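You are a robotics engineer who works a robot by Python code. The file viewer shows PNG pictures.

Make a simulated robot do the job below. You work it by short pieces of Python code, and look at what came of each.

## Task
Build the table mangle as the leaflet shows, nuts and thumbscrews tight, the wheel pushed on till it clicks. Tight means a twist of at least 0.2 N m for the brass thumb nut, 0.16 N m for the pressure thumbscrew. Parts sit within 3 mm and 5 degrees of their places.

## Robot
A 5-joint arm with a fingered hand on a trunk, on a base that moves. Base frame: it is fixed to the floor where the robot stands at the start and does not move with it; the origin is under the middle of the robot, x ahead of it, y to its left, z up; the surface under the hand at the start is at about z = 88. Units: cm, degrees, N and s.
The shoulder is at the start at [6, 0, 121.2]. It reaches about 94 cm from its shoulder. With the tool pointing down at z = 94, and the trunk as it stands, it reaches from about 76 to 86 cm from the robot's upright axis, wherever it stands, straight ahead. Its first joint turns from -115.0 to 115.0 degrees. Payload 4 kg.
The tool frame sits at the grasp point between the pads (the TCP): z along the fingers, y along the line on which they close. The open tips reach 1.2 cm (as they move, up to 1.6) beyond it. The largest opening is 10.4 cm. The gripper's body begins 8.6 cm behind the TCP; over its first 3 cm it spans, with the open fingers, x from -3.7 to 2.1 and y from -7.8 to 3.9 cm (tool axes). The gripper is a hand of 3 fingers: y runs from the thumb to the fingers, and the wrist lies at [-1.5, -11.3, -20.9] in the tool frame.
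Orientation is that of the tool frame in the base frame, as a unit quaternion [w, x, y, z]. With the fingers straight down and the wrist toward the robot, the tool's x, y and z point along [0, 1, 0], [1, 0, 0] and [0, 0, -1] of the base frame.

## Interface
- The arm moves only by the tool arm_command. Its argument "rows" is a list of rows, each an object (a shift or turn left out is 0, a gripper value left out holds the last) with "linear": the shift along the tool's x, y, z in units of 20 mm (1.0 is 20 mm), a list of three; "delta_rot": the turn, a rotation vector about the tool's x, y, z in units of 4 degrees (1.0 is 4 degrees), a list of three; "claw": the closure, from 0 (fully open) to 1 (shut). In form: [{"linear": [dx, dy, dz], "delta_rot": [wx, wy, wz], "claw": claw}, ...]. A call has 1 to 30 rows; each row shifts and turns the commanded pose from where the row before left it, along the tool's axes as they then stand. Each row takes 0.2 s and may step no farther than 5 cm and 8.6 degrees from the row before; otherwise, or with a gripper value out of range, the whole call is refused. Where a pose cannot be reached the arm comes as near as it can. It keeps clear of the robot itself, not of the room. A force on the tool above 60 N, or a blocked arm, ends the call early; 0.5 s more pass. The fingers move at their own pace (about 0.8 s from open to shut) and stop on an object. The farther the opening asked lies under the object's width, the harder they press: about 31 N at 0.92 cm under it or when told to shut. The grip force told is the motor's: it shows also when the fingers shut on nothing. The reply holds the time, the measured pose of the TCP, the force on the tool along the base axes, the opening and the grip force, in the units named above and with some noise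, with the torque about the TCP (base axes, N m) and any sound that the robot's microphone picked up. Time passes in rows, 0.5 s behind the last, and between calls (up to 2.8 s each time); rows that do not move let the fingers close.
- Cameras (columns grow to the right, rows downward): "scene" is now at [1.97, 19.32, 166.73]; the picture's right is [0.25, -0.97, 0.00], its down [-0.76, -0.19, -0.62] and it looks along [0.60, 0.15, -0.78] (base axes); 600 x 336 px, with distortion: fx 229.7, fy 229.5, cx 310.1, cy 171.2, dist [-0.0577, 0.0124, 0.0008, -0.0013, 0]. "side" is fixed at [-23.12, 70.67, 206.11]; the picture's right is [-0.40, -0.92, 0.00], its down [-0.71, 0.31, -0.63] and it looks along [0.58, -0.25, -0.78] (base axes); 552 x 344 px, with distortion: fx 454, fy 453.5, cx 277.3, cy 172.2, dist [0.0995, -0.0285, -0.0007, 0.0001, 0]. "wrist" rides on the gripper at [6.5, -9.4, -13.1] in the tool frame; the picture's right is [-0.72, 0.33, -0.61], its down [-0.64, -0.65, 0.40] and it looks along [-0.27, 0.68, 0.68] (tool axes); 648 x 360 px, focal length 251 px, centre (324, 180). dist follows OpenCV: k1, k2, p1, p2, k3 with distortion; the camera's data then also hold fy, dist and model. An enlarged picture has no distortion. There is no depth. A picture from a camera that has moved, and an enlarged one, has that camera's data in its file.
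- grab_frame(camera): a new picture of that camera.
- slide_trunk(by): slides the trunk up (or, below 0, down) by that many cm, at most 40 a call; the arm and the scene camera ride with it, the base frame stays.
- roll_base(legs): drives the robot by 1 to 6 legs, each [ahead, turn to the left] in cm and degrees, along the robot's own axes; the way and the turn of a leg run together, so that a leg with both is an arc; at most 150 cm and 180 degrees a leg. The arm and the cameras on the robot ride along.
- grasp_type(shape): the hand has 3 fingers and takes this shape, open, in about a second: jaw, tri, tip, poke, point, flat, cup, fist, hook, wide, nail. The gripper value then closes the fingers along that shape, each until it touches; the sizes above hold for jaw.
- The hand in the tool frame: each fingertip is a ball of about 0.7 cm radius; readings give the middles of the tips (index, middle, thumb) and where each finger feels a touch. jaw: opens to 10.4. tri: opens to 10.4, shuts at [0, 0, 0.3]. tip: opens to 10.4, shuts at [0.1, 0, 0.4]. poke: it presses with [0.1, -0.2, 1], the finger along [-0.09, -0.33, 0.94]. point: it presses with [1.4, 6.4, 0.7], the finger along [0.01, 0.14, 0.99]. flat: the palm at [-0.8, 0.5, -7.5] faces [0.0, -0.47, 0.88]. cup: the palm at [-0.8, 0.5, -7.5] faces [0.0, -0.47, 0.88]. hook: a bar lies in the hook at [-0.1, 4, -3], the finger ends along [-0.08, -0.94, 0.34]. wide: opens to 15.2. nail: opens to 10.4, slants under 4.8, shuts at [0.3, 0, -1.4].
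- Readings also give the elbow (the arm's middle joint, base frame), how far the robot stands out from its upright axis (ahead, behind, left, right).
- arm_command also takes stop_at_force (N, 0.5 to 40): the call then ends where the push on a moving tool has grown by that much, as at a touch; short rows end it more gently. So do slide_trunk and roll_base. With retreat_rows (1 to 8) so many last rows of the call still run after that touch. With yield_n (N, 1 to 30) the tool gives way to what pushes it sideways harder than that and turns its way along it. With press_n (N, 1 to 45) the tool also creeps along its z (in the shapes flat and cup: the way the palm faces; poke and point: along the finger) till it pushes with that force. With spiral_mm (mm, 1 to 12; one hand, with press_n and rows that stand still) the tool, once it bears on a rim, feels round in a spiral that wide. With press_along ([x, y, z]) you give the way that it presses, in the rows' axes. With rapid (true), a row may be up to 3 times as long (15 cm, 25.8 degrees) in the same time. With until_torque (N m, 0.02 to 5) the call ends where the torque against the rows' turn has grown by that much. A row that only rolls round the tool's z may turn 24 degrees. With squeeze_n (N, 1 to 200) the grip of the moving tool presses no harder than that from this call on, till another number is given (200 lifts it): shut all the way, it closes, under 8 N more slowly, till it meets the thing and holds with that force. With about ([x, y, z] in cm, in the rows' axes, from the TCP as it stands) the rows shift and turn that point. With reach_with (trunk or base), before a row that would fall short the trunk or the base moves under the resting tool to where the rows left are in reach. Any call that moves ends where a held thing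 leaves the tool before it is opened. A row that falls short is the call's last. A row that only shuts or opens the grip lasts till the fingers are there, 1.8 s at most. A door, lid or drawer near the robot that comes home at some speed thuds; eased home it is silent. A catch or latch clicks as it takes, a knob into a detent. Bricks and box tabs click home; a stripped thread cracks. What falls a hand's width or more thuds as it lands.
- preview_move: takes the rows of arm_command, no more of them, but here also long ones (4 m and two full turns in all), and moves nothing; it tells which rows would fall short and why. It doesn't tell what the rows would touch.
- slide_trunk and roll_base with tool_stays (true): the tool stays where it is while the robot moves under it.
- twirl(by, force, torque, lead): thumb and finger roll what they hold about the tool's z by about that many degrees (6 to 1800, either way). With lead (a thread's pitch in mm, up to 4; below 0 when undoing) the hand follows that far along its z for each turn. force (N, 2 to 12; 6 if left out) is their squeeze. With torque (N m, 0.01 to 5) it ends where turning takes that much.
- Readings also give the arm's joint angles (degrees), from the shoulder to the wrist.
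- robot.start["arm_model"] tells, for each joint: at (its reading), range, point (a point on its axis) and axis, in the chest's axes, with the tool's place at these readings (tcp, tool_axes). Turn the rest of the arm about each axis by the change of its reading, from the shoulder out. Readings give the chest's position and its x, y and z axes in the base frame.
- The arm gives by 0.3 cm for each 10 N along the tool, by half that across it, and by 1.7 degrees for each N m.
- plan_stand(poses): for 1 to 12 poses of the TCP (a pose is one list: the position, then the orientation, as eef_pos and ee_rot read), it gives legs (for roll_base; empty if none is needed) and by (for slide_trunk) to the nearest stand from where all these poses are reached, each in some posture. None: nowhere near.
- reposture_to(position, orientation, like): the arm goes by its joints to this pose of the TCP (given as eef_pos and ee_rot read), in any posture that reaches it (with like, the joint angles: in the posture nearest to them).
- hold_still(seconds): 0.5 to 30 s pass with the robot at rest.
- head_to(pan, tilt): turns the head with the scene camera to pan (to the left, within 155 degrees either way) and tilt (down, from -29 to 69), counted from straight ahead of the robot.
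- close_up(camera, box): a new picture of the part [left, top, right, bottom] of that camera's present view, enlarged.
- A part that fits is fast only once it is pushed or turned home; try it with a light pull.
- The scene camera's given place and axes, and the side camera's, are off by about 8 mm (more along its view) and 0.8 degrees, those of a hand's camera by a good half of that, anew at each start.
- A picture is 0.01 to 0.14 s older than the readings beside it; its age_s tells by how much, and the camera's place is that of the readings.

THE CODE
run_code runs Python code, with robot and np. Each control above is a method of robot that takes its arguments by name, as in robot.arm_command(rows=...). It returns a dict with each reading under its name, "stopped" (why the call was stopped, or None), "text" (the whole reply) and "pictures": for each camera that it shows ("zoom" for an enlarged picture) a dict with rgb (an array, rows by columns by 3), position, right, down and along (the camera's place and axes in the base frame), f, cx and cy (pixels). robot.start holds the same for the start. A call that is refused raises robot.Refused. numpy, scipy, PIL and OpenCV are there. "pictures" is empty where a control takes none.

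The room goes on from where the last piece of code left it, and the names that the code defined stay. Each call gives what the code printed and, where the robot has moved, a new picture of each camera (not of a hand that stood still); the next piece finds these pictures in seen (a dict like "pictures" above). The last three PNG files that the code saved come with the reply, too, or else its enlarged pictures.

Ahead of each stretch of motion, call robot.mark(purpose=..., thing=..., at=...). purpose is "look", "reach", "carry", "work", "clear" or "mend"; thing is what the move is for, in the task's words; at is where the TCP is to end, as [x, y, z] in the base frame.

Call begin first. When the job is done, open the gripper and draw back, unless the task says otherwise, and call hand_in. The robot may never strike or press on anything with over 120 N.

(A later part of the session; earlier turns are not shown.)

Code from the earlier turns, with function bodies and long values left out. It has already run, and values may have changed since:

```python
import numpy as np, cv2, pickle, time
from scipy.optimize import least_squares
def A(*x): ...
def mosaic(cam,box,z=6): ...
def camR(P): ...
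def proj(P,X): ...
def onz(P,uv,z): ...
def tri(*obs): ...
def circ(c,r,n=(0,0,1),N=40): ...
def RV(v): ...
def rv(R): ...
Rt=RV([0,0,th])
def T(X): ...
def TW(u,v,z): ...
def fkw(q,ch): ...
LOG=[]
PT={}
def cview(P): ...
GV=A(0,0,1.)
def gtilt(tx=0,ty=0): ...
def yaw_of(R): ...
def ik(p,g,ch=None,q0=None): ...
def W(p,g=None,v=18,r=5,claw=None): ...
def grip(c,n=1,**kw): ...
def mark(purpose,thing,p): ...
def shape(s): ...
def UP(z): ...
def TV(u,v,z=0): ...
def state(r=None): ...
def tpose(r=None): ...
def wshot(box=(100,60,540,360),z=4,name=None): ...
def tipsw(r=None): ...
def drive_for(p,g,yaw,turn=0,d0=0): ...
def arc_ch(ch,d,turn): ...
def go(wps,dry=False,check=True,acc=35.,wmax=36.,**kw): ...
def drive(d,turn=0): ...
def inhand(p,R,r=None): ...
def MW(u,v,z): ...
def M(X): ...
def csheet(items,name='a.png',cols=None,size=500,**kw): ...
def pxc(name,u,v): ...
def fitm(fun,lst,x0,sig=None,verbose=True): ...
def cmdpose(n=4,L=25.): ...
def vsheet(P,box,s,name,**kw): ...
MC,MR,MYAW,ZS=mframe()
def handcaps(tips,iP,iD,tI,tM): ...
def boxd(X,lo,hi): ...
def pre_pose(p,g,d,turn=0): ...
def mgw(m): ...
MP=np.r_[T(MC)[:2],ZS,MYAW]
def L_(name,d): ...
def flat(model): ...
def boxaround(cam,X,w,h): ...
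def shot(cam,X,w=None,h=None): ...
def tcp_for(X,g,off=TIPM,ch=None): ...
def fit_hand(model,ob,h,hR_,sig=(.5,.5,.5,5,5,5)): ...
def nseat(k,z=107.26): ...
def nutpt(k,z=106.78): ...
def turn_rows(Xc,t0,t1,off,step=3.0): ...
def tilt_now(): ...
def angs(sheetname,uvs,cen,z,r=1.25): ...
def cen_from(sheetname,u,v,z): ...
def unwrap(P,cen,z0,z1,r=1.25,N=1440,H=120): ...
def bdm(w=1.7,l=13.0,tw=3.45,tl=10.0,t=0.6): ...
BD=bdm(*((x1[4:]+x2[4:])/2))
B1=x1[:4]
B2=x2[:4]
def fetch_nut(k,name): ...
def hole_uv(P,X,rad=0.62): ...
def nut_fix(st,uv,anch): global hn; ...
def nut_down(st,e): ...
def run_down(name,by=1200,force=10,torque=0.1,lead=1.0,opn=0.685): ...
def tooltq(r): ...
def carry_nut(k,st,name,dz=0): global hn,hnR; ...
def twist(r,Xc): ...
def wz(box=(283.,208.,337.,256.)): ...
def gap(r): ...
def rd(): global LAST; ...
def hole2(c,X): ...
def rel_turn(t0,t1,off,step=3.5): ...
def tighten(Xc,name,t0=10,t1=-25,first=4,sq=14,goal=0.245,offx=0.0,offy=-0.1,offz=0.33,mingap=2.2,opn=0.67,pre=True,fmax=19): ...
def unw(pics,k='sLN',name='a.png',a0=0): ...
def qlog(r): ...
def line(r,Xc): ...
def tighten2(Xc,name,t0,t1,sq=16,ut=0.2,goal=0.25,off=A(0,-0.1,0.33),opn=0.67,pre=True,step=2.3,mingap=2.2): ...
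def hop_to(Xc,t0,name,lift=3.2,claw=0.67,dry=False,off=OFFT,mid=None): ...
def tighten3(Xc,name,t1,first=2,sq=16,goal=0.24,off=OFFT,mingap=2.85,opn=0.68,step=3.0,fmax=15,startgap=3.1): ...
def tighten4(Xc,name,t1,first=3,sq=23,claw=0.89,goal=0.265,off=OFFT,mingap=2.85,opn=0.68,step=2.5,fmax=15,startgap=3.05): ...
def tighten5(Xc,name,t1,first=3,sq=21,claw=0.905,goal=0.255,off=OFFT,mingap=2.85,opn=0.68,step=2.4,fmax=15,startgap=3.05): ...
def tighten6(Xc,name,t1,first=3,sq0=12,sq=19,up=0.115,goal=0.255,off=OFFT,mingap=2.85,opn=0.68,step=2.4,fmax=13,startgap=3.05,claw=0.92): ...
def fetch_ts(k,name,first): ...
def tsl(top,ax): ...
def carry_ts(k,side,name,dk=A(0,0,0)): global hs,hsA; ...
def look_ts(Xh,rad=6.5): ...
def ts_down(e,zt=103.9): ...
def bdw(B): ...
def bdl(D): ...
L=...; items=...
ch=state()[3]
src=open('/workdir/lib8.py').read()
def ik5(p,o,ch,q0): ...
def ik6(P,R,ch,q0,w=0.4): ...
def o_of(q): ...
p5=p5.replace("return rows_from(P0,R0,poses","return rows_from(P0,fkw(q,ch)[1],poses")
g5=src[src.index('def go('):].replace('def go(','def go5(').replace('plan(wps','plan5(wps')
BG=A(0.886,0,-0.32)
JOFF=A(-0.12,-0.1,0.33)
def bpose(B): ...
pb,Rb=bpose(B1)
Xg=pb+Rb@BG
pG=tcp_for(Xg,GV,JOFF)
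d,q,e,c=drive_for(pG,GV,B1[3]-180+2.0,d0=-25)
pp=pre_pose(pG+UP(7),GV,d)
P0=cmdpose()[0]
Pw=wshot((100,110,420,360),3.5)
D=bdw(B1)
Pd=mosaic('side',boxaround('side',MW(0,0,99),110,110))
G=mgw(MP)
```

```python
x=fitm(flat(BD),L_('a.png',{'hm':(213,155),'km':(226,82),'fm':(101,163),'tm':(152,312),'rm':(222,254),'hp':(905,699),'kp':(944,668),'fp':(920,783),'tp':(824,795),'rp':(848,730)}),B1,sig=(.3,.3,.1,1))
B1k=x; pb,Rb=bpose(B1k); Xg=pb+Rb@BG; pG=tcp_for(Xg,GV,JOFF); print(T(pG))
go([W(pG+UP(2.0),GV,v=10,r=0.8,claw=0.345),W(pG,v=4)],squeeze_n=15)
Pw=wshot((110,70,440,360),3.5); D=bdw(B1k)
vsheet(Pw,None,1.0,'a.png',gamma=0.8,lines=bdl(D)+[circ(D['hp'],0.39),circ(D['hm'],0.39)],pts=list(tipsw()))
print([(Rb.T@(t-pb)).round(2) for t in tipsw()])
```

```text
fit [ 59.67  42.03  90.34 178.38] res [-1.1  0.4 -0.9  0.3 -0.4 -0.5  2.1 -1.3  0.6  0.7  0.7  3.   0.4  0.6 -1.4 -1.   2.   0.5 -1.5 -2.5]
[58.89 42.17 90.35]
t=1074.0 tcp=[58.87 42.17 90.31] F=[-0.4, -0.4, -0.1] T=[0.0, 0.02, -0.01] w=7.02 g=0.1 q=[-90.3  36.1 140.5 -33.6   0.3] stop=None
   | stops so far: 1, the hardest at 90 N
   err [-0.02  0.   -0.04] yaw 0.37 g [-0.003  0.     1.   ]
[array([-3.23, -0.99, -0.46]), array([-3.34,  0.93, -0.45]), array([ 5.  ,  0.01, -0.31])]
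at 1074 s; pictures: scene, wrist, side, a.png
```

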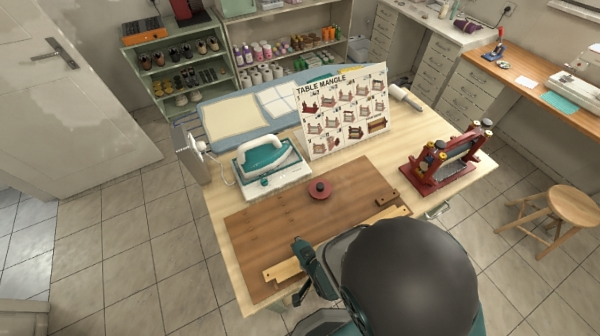

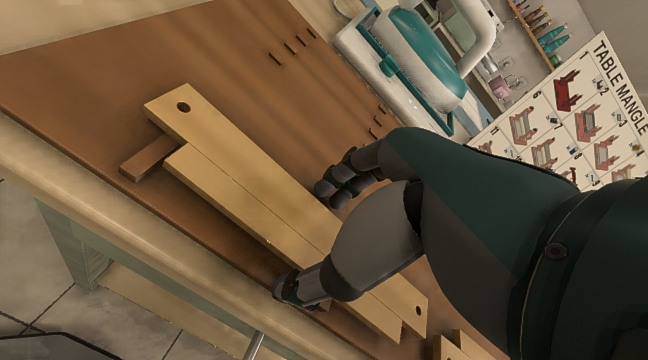

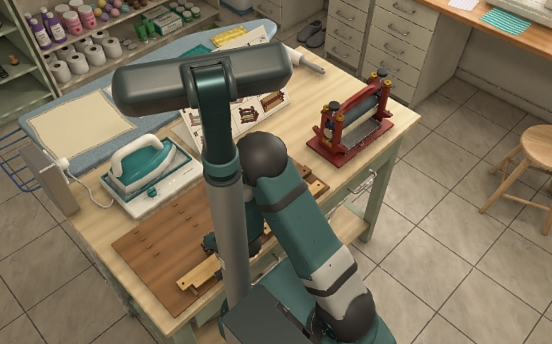

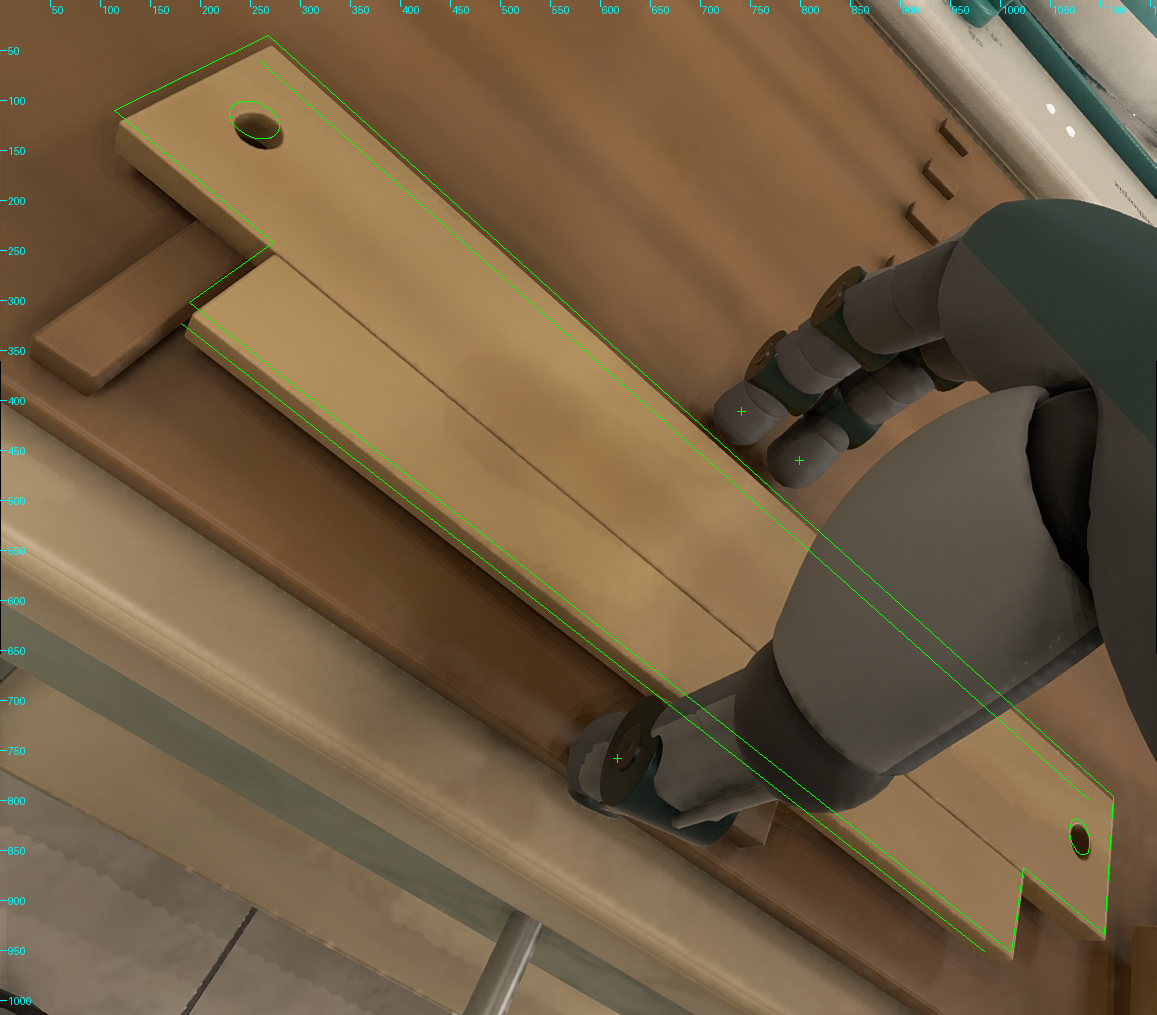

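```python
x=fitm(flat(BD),L_('a.png',{'hm':(258,131),'km':(272,46),'fm':(119,122),'tm':(194,315),'rm':(274,252),'hp':(1080,842),'kp':(1113,802),'fp':(1104,938),'tp':(1011,958),'rp':(1023,872)}),B1k,sig=(.3,.3,.15,1))
B1k=x; pb,Rb=bpose(B1k); print([(Rb.T@(t-pb)).round(2) for t in tipsw()])
grip(1.0,2,squeeze_n=15); print(LAST['fingertips'])
hb,hbR=inhand(pb,Rb); print(hb,rv(hbR))
f=A(LAST['fingertips'])
if f[0][1]-f[2][1]>5.4:
    mark('carry','board (far)',MW(5.5,0,97.7))
    P0=cmdpose()[0]; go([W(P0+UP(2),v=6,r=0.5),W(P0+UP(12)+TV(2.5,0),v=16)]); print(LAST['fingertips'])
def bh_w(r=None):
    P,R=tpose(r); return {k:P+R@(hb+hbR@v) for k,v in BD.items()}
def look_b(box=(100,50,450,360),name='a.png',extra=[],pts=[]):
    Pw=wshot(box,3.5); D=bh_w(); n=tpose()[1]@hbR[:,2]
    vsheet(Pw,None,1.0,name,gamma=0.8,lines=bdl(D)+[circ(D['hp'],0.39,n),circ(D['hm'],0.39,n)]+extra,pts=list(tipsw())+pts); return Pw
Pw=look_b()
```

```text
fit [ 59.63  41.89  90.23 178.42] res [ 0.  -0.2 -0.6 -0.2 -0.   0.2 -0.3 -0.6  1.3  0.5 -0.4 -0.5 -0.  -0.6 -0.1  1.1  0.5 -0.  -0.   0.2]
[array([-3.28, -1.13, -0.36]), array([-3.38,  0.79, -0.34]), array([ 4.95, -0.13, -0.2 ])]
t=1075.7 tcp=[58.87 42.17 90.31] F=[0.11, 0.21, 0.01] T=[0.02, 0.02, 0.0] w=4.51 g=15.0 q=[-90.3  36.1 140.5 -33.6   0.3] stop=None
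   | touch: [[0.57, 2.31, 0.35], [-1.11, 2.22, 0.44], [0.04, -2.91, 0.33]]
   | stops so far: 1, the hardest at 90 N
[[0.58, 2.65, 0.42], [-1.13, 2.71, 0.37], [0.03, -3.44, 0.36]]
[-0.292  0.756  0.083] [-129.338  125.014   -0.215]
t=1077.5 tcp=[ 61.44  42.09 102.4 ] F=[0.7, -0.3, -0.1] T=[0.02, 0.01, 0.0] w=4.44 g=15.8 q=[-90.2  14.1 138.8  -9.9  -0.2] stop=None
   | touch: [[0.63, 2.28, 0.35], [-1.13, 2.2, 0.35], [0.05, -2.9, 0.38]]
   | stops so far: 1, the hardest at 90 N
   err [ 0.   -0.12  0.03] yaw 0.67 g [0.002 0.    1.   ]
[[0.65, 2.67, 0.5], [-1.13, 2.71, 0.37], [0.03, -3.44, 0.36]]
at 1078 s; pictures: scene, wrist, side, a.png
```

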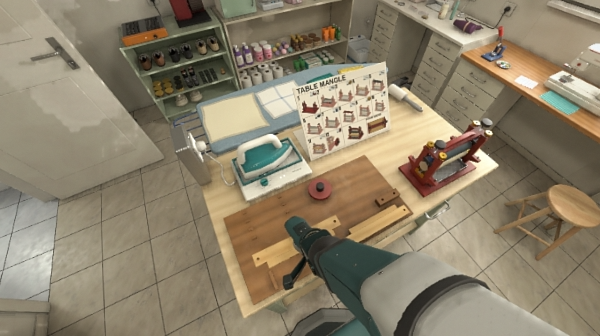

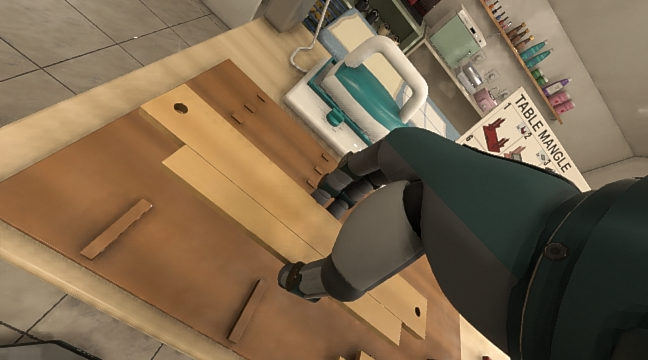

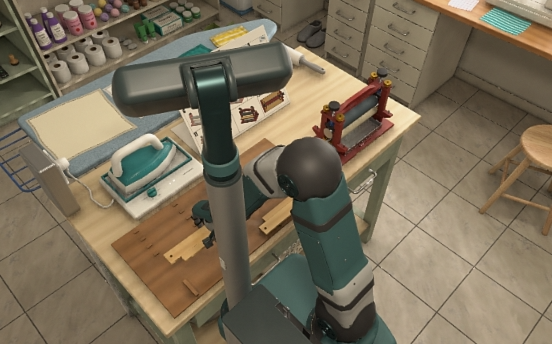

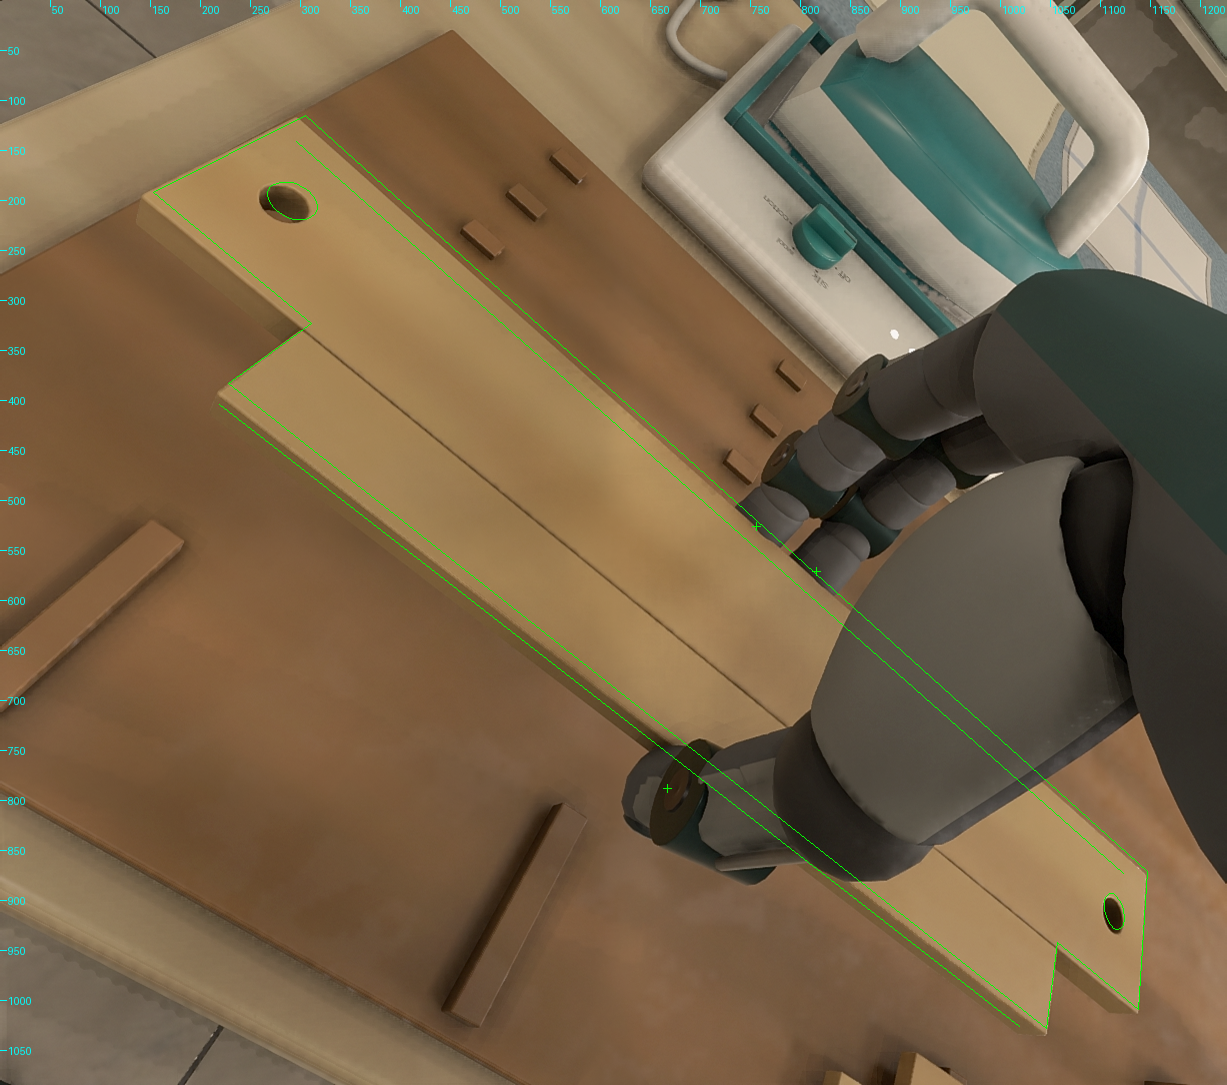

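```python
hb,hbR=fit_hand(BD,L_('a.png',{'hm':(284,203),'km':(297,117),'fm':(144,196),'tm':(219,392),'rm':(301,329),'hp':(1113,916),'kp':(1146,875),'fp':(1137,1012),'tp':(1045,1033),'rp':(1057,946)}),hb,hbR,sig=(.3,.3,.15,3,3,3))
print(hb,hbR)
HB={1:A(0,11.8,-0.73),-1:A(0,-11.8,-0.73)}
def holes_M(p,R):
    """bottom centres of the holes in the mangle frame, left one first; and the tilt (tongue up)"""
    X=[M(p+R@(hb+hbR@HB[s])) for s in (1,-1)]; X.sort(key=lambda x:-x[1]); ex=R@hbR[:,0]
    return X[0],X[1],np.degrees(np.arcsin(ex[2]))
def solve_b(side,s0,z0,ch,q0,al=36,wal=0.01,dl=A(0,0,0),dr=A(0,0,0)):
    """side +1 far, -1 near"""
    def f(q):
        p,R=fkw(q,ch); l,r,a=holes_M(p,R); t=lambda v:A(side*(6.0-s0),v,96.78+z0)
        return np.r_[l-t(11.8)-dl,r-t(-11.8)-dr,(a-al)*wal]
    s=least_squares(f,A(q0),xtol=1e-12,ftol=1e-12); return s.x,s.fun
def jawcaps(tips):
    tips=A(tips); h=(tips[0][1]+tips[1][1])/2; e=-tips[2][1]-1.4
    c=handcaps(tips,A(0,3.54+0.6*(h-0.68),-2.8),A(0,h+1.1,-0.8),A(0,-2.56-0.8*e,-1.83),A(0.05,-3.3-0.5*e,-4.2)); return c
def mclear(caps,p,R):
    out={}
    for k,(a,b,rad) in caps.items():
        X=A([M(p+R@(a+(b-a)*t)) for t in np.linspace(0,1,10)]); ds={}
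        ds['upper']=np.hypot(X[:,0],X[:,2]-98.5).min()-2.0; ds['lower']=np.hypot(X[:,0],X[:,2]-94.5).min()-2.0
        ds['bar']=boxd(X,A(-1.57,-11,104.7),A(1.57,11,105.64)).min(); ds['rib']=boxd(X,A(-0.8,-8.9,105),A(0.8,8.9,107.25)).min()
        for s in (1,-1):
            lo,hi=sorted((s*10.3,s*13.3)); ds['top%d'%s]=boxd(X,A(-4.05,lo,104.7),A(4.05,hi,107.25)).min()
            lo,hi=sorted((s*11.0,s*12.6)); ds['post%d'%s]=boxd(X,A(-4,lo,89),A(4,hi,104.7)).min()
            lo,hi=sorted((s*10.0,s*13.6)); ds['knob%d'%s]=boxd(X,A(-1.8,lo,109),A(1.8,hi,110.2)).min()
        n=min(ds,key=ds.get); out[k]=(n,round(float(ds[n]-rad),2))
    return out
ch=state()[3]
for d in (28,31,34,37):
    c=arc_ch(ch,d,0); q,res=solve_b(1,0.03,-0.3,c,A(-60,55,65,60,-35)); p,R=fkw(q,c)
    print(d,T(c[0]),q.round(1),res.round(2),'alpha',holes_M(p,R)[2].round(1),M(p))
print(mclear(jawcaps(LAST['fingertips']),p,R))
print(mclear(jawcaps(A(LAST['fingertips'])+A([[0,.5,0],[0,.5,0],[0,-.45,0]])),p,R))
Pw=wshot((250,100,450,330),4); P,R=tpose(); cp=jawcaps(LAST['fingertips'])
vsheet(Pw,None,1.0,'b.png',gamma=0.6,lines=[A([P+R@a,P+R@b]) for a,b,r in cp.values()]+[circ(P+R@b,r,camR(Pw)[:,2]) for a,b,r in cp.values()])
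```

```text
fit [ 0.01 -0.15 -0.02 -0.18  0.23 -0.34] res [ 0.1  0.5  0.1  0.  -0.9  0.2 -0.1 -0.4  1.1 -0.3 -0.2 -0.9  0.2 -0.8  0.1  0.9  0.   0.2 -0.5  0.6]
[-0.282  0.602  0.066] [[ 0.028 -1.    -0.001]
 [-1.    -0.028 -0.003]
 [ 0.003  0.001 -1.   ]]
28 [ 18.87  18.21 121.19] [-60.   54.2  64.2  59.2 -35. ] [-2.24  5.71  2.83 -0.19  5.82  3.76 -0.01] alpha 34.8 [  4.68   6.07 100.77]
31 [ 18.89  15.21 121.19] [-60.   54.6  64.6  59.6 -35. ] [-2.72  3.01  2.34 -0.65  3.11  2.99 -0.  ] alpha 35.8 [  4.23   3.35 100.14]
34 [ 18.9   12.21 121.19] [-60.  55.  65.  60. -35.] [-3.15  0.29  1.9  -1.07  0.39  2.29  0.01] alpha 36.8 [ 3.82  0.62 99.58]
37 [ 18.92   9.21 121.19] [-60.  55.  65.  60. -35.] [-3.09 -2.7   1.89 -1.02 -2.6   2.27  0.01] alpha 36.8 [ 3.88 -2.37 99.56]
{'i1': ('upper', 6.32), 'i2': ('upper', 4.47), 'i3': ('upper', 2.99), 'm1': ('upper', 6.55), 'm2': ('upper', 4.7), 'm3': ('upper', 3.28), 't3': ('upper', 0.14), 't2': ('bar', -0.24), 'tb': ('bar', 1.22), 'palm1': ('bar', 6.8), 'palm2': ('bar', 7.01)}
{'i1': ('upper', 6.54), 'i2': ('upper', 4.9), 'i3': ('upper', 3.44), 'm1': ('upper', 6.78), 'm2': ('upper', 5.12), 'm3': ('upper', 3.72), 't3': ('bar', 0.09), 't2': ('bar', -0.55), 'tb': ('bar', 1.13), 'palm1': ('bar', 6.8), 'palm2': ('bar', 7.01)}
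at 1078 s; pictures: b.png
```

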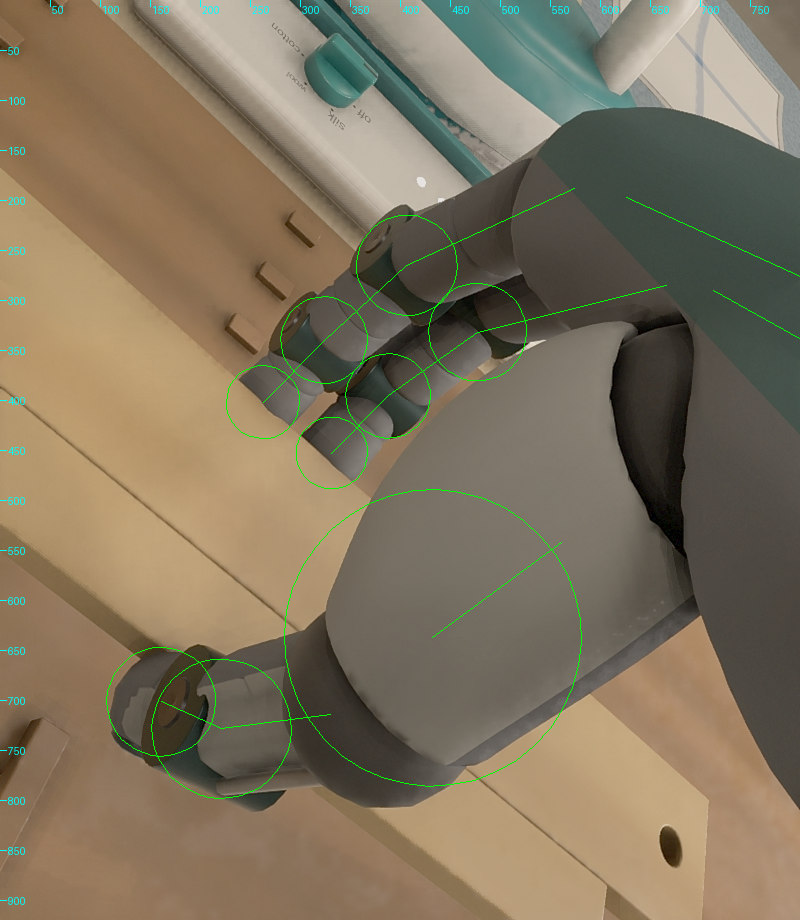

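```python
def Mx(X): return (A(X)-MC)@MR
def holes_M(p,R):
    X=[Mx(p+R@(hb+hbR@HB[s])) for s in (1,-1)]; X.sort(key=lambda x:-x[1]); ex=R@hbR[:,0]
    return X[0],X[1],np.degrees(np.arcsin(ex[2]))
for d in (28,31,34,37):
    c=arc_ch(ch,d,0); q,res=solve_b(1,0.03,-0.3,c,A(-60,55,65,60,-35)); p,R=fkw(q,c)
    print(d,T(c[0]),q.round(1),res.round(2),'alpha',holes_M(p,R)[2].round(1),M(p))
print(mclear(jawcaps(LAST['fingertips']),p,R))
print(mclear(jawcaps(A(LAST['fingertips'])+A([[0,.5,0],[0,.5,0],[0,-.45,0]])),p,R))
print('cam',M(p+R@A(6.5,-9.4,-13.1)),'body',[M(p+R@A(x,y,z)) for x,y,z in ((0,-7.8,-8.6),(0,-7.8,-11.6),(0,3.9,-8.6))])
for dz in (1,2,4,6,8):
    print(dz,{k:v for k,v in mclear(jawcaps(LAST['fingertips']),p+UP(dz),R).items() if v[1]<1})
```

```text
28 [ 18.87  18.21 121.19] [-55.9  72.8  34.1  74.8 -34. ] [-0.   -0.   -0.    0.   -0.    0.    0.02] alpha 38.2 [ 5.99  0.27 97.48]
31 [ 18.89  15.21 121.19] [-58.1  67.2  45.2  69.5 -31.8] [-0.   -0.   -0.    0.   -0.    0.    0.02] alpha 38.4 [ 5.99  0.27 97.48]
34 [ 18.9   12.21 121.19] [-60.3  63.2  52.9  65.8 -29.6] [-0.   -0.   -0.    0.   -0.    0.    0.03] alpha 38.5 [ 5.99  0.27 97.48]
37 [ 18.92   9.21 121.19] [-62.7  60.2  58.9  63.  -27.2] [-0.   -0.   -0.    0.   -0.    0.    0.03] alpha 38.7 [ 5.99  0.27 97.48]
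{'i1': ('upper', 8.62), 'i2': ('lower', 6.66), 'i3': ('lower', 5.08), 'm1': ('upper', 8.69), 'm2': ('lower', 6.72), 'm3': ('lower', 5.23), 't3': ('upper', 0.36), 't2': ('upper', 1.98), 'tb': ('bar', 3.53), 'palm1': ('bar', 8.59), 'palm2': ('bar', 8.62)}
{'i1': ('upper', 8.88), 'i2': ('lower', 7.01), 'i3': ('lower', 5.43), 'm1': ('lower', 8.93), 'm2': ('lower', 7.08), 'm3': ('lower', 5.59), 't3': ('upper', 0.12), 't2': ('upper', 1.91), 'tb': ('bar', 3.4), 'palm1': ('bar', 8.59), 'palm2': ('bar', 8.62)}
cam [  6.76   6.51 113.69] body [array([  5.32,   0.06, 109.07]), array([  7.21,   0.06, 111.41]), array([ 14.43,   0.38, 101.73])]
1 {'t3': ('upper', 0.76)}
2 {}
4 {}
6 {'t3': ('bar', 0.67)}
8 {}
at 1078 s; pictures: none, as the robot has not moved
```

```python
Pl=mosaic('scene',[280,50,400,170],z=4); vsheet(Pl,None,1.5,'a.png')
Pl2=mosaic('side',[150,15,300,165],z=3); vsheet(Pl2,None,1.5,'b.png')
mark('carry','board (far)',MW(5.99,0.27,97.5))
drive(35.0); print(LAST['fingertips'])
```

```text
t=1080.1 tcp=[ 61.53   6.67 102.35] F=[0.2, -0.1, -0.5] T=[0.03, 0.0, -0.02] w=4.4 g=15.1 q=[-90.2  14.2 138.8 -10.   -0.1] stop=None
   | touch: [[0.58, 2.33, 0.41], [-1.13, 2.21, 0.35], [0.0, -2.91, 0.36]]
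   | stops so far: 1, the hardest at 90 N
   base [ 18.81  10.88 121.19] -89.83
[[0.57, 2.74, 0.42], [-1.13, 2.71, 0.37], [0.03, -3.44, 0.36]]
at 1080 s; pictures: scene, wrist, side, a.png, b.png
```

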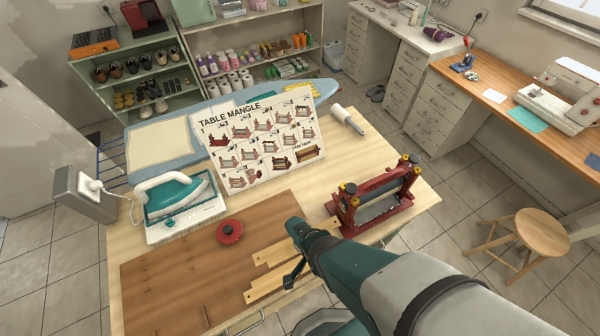

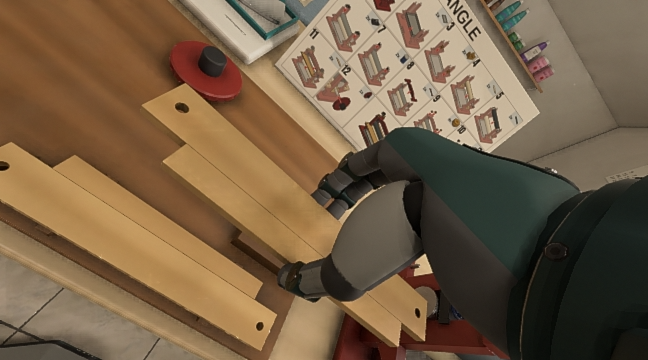

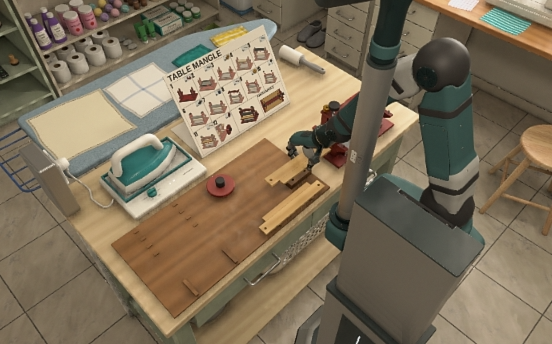

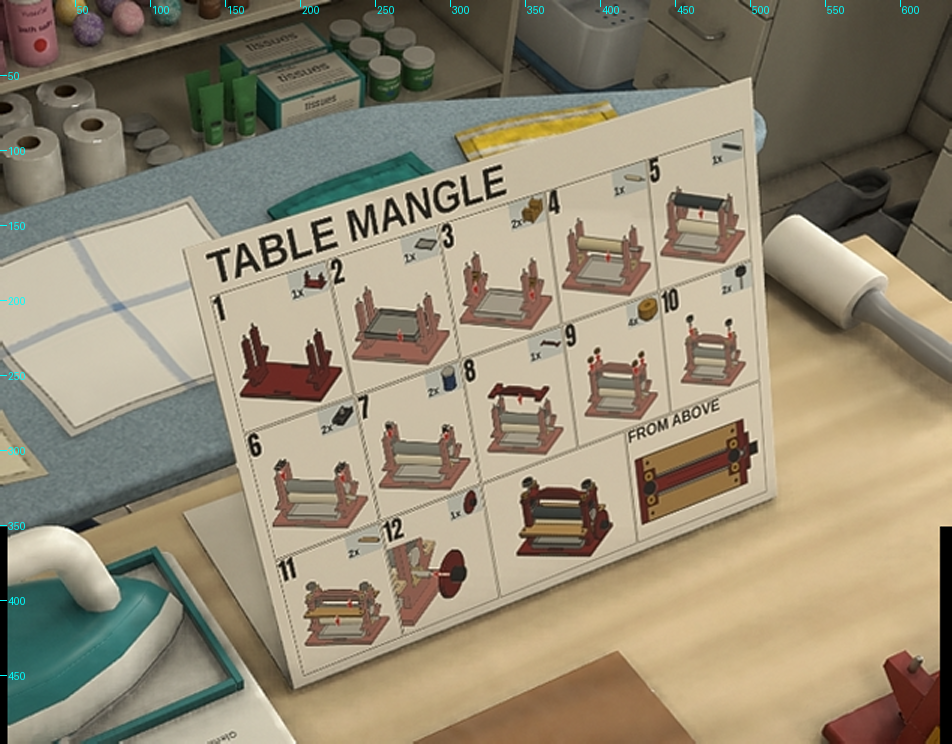

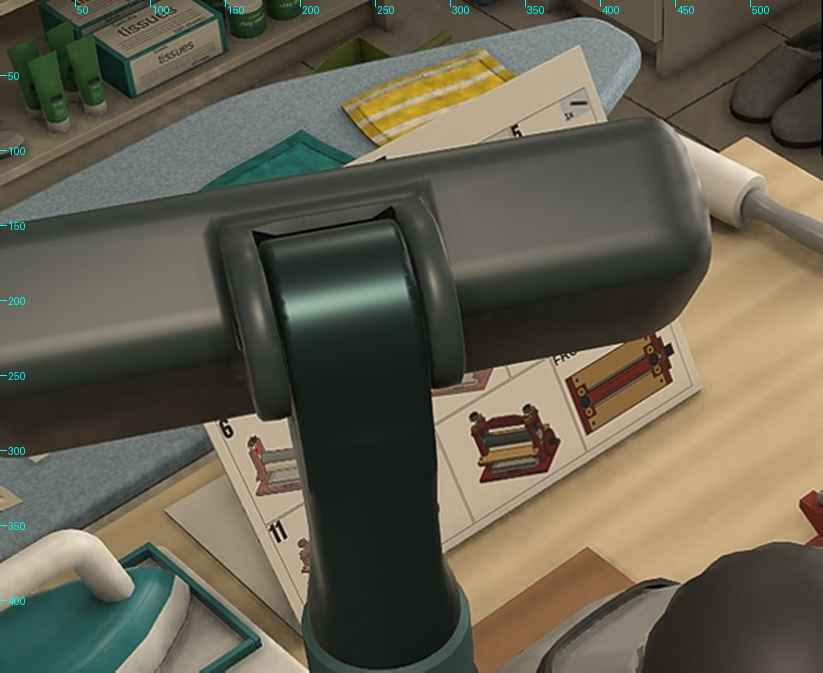

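```python
print('BL',T(onz(*pxc('a.png',294,689),88.3)),'BR',T(onz(*pxc('a.png',776,499),88.3)),'TR',T(tri(pxc('a.png',751,78),pxc('b.png',580,45))[0]))
ch=state()[3]
qF,res=solve_b(1,0.1,0.9,ch,A(-60,55,65,60,-30)); pF,RF_=fkw(qF,ch); print(qF.round(1),holes_M(pF,RF_))
def o_for(p,yawb,pitch,ch,q0):
    """q5 that gives the held board the yaw yawb (mangle frame) at link pitch `pitch`"""
    def f(x):
        q,e=ik5(p,(pitch,x[0]),ch,q0); l,r,a=holes_M(*fkw(q,ch)); return [np.degrees(np.arctan2(r[0]-l[0],l[1]-r[1]))-yawb]
    return A(pitch,least_squares(f,[q0[4]],diff_step=1e-4).x[0])
q0=state()[2]; pa=TW(75.0,7.0,103.0); pb_=MW(9.6,0.3,101.5)
oF=o_of(qF); oa=o_for(pa,0,176,ch,q0); ob=o_for(pb_,0,oF[0],ch,qF); print(oa,ob,oF)
WP=[W(pa,oa,v=16,r=7),W(pb_,ob,v=16,r=2.5),W(pF+UP(0.6),oF,v=7,r=0.5),W(pF,oF,v=3)]
rows,Q,c=plan5(WP,35,36.); print(len(rows))
def board_pts(p,R):
    g=[A(x,y,z) for x in(-1.68,0,1.68) for y in np.linspace(-12.97,12.97,27) for z in(0,-.73)]+[A(3.45,y,z) for y in np.linspace(-9.98,9.98,21) for z in(0,-.73)]
    return Mx(p+(hb+A(g)@hbR.T)@R.T)
def bclear(X):
    ds={}; m=np.abs(X[:,1])<10.5
    if m.any(): ds['upper']=np.hypot(X[m,0],X[m,2]-98.5).min()-2.0
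    ds['bar']=boxd(X,A(-1.57,-11,104.7),A(1.57,11,107.25)).min()
    for s in (1,-1):
        lo,hi=sorted((s*10.3,s*13.3)); ds['top%d'%s]=boxd(X,A(-4.05,lo,104.7),A(4.05,hi,107.25)).min()
        lo,hi=sorted((s*11.0,s*12.6)); ds['post%d'%s]=boxd(X,A(-4,lo,89),A(4,hi,104.7)).min(); ds['brk%d'%s]=boxd(X,A(-7.5,lo,89),A(7.5,hi,95.47)).min()
        for a in (1,-1): ds['dow%d%d'%(s,a)]=boxd(X,A(a*6-.3,s*11.8-.3,95),A(a*6+.3,s*11.8+.3,96.78)).min()
    n=min(ds,key=ds.get); return n,round(float(ds[n]),2)
for q in Q[::5].tolist()+[Q[-1]]:
    p,R=fkw(A(q),ch); l,r,a=holes_M(p,R); cl=mclear(jawcaps(LAST['fingertips']),p,R); k=min(cl,key=lambda k:cl[k][1])
    print(A(q).round(0),l.round(1),r.round(1),round(a),bclear(board_pts(p,R)),k,cl[k],'hand u',T(p+R@A(0,7.4,-5))[0])
print(robot.preview_move(rows=rows[:30])['text'])
```

```text
BL [93.68 20.93 88.3 ] BR [ 92.55 -20.9   88.3 ] TR [107.76 -21.42 114.42]
[-61.5  60.8  55.6  65.6 -28.5] (array([ 5.9  , 11.8  , 97.679]), array([  5.9  , -11.8  ,  97.681]), np.float64(38.55926806132557))
[176.      0.275] [181.965 -27.082] [181.965 -28.543]
20
[-90.  14. 139. -10.  -0.] [ -4.2  42.4 101.6] [ -4.2  18.8 101.5] 0 ('top1', 4.94) i3 ('upper', 1.27) hand u 68.95
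[-90.  19. 126.   6.   0.] [ -0.8  42.5 101.6] [ -0.8  18.9 101.7] 8 ('top1', 4.89) i3 ('upper', 0.73) hand u 73.07
[-90.  26. 112.  22.   0.] [  2.5  42.6 101.7] [  2.5  19.  101.8] 17 ('top1', 4.86) t3 ('upper', 2.15) hand u 77.01
[-90.  35.  96.  37.  -0.] [  5.7  42.1 101.7] [  5.6  18.5 102. ] 25 ('top1', 4.29) t3 ('upper', 3.01) hand u 80.58
[-88.  41.  85.  48.  -2.] [  7.8  40.4 101.6] [  7.7  16.8 102. ] 31 ('top1', 3.65) t3 ('upper', 4.47) hand u 82.84
[-85.  45.  78.  54.  -5.] [  8.9  37.4 101.5] [  8.7  13.8 102. ] 34 ('top1', 3.09) t3 ('upper', 5.3) hand u 83.91
[-81.  47.  75.  56.  -8.] [  9.1  33.4 101.3] [  8.8   9.8 101.8] 35 ('post1', 2.03) t3 ('upper', 5.37) hand u 84.04
[-78.  49.  71.  58. -12.] [  9.3  29.4 101.1] [  8.9   5.9 101.6] 35 ('post1', 2.19) t3 ('top1', 4.26) hand u 84.09
[-74.  52.  67.  61. -15.] [  9.4  25.5 100.9] [  9.    1.9 101.4] 36 ('post1', 2.38) t3 ('top1', 1.54) hand u 84.13
[-71.  55.  61.  64. -19.] [  9.5  21.5 100.8] [  9.1  -2.1 101.1] 37 ('post1', 2.58) t3 ('top1', 1.65) hand u 84.17
[-67.  59.  53.  68. -22.] [  9.5  17.5 100.7] [  9.3  -6.1 100.9] 38 ('post1', 2.75) t3 ('bar', 4.19) hand u 84.21
[-64.  65.  43.  74. -26.] [  9.5  13.4 100.5] [  9.4 -10.2 100.6] 38 ('post1', 2.79) t3 ('bar', 4.31) hand u 84.18
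[-62.  63.  50.  70. -28.] [ 7.3 11.8 99.1] [  7.3 -11.8  99.1] 39 ('post1', 1.16) t2 ('bar', 2.69) hand u 81.96
[-62.  61.  56.  66. -29.] [ 5.9 11.8 97.8] [  5.9 -11.8  97.8] 39 ('post1', 0.59) t3 ('upper', 0.87) hand u 80.59
[-62.  61.  56.  66. -29.] [ 5.9 11.8 97.7] [  5.9 -11.8  97.7] 39 ('post1', 0.59) t3 ('upper', 0.8) hand u 80.59
every row is in reach
fingertips at the last pose, as now bent (base frame): [[77.1, 3.3, 96.8], [77.7, 1.8, 96.7], [72.9, 1.1, 100.6]]
at 1080 s; pictures: scene, wrist, side
```

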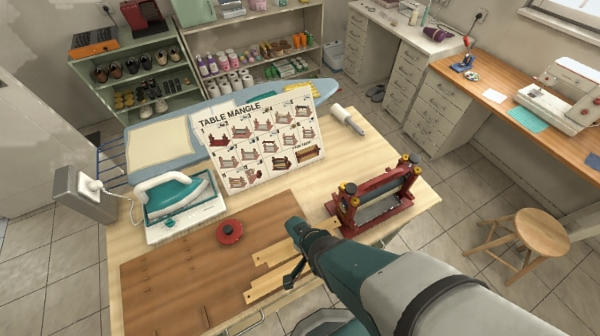

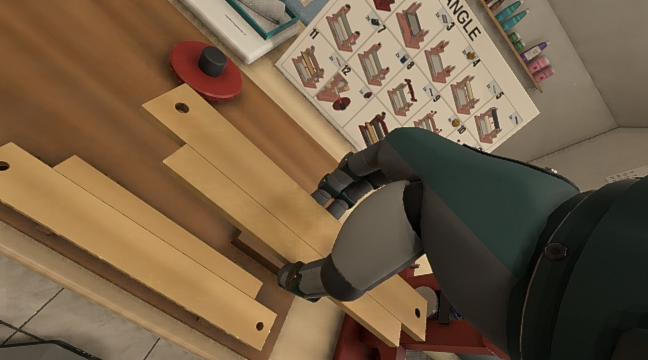

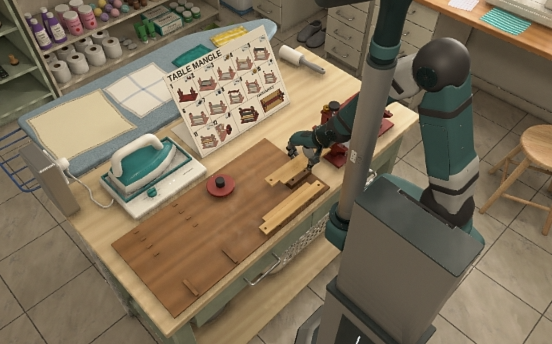

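```python
qF,res=solve_b(1,0.0,0.9,ch,qF); pF,RF_=fkw(qF,ch); oF=o_of(qF)
go5([W(pa,oa,v=16,r=7),W(pb_,ob,v=16,r=2.5),W(pF+UP(0.7)+TV(0.3,0),oF,v=7,r=0.5),W(pF,oF,v=3)])
print(LAST['fingertips'],holes_M(*tpose()))
def look_b2(side,big=True):
    G=mgw(MP); sd='F' if side>0 else 'N'; D=bh_w(); n=tpose()[1]@hbR[:,2]
    L=bdl(D)+[circ(D[k]-n*t,0.39,n) for k in('hp','hm') for t in(0,)]; pts=[G[k] for k in G if k[0] in'dt' and k[2]==sd]+[G[k] for k in G if k[0]=='o']+[PT[k] for k in('ntLF','ntLN','ntRN','ntRF')]
    Pw=wshot((90,40,470,360),3.5); vsheet(Pw,None,1.0,'a.png',gamma=0.75,lines=L,pts=pts)
    it=[]
    for s in 'LR':
        X=G['d'+s+sd]+UP(0.5); c=proj(cview(Pw),X)/3.5+A(90,40)
        it+=[(wshot((c[0]-50,c[1]-50,c[0]+50,min(c[1]+50,360)),6),X,3.0),(shot('scene',X),X,3.6),(shot('side',X),X,3.6)]
    csheet(it,'b.png',cols=3,size=600,gamma=0.7,lines=L,pts=pts); return Pw
Pw=look_b2(1)
```

```text
t=1084.5 tcp=[ 71.79 -24.01  98.75] F=[0.7, -0.7, -1.1] T=[0.0, 0.02, 0.02] w=4.38 g=15.5 q=[-61.5  60.8  55.4  65.6 -28.6] stop=None
   | touch: [[0.61, 2.38, 0.31], [-1.09, 2.2, 0.46], [-0.16, -2.88, 0.26]]
   | stops so far: 1, the hardest at 90 N
   err [ 0.01 -0.03  0.07] yaw 0.96 g [-0.015  0.624  0.781]
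[[0.57, 2.74, 0.42], [-1.13, 2.71, 0.37], [-0.12, -3.37, 0.31]] (array([ 6.003, 11.77 , 97.732]), array([  6.015, -11.83 ,  97.77 ]), np.float64(38.4229537832083))
at 1084 s; pictures: scene, wrist, side, a.png, b.png
```

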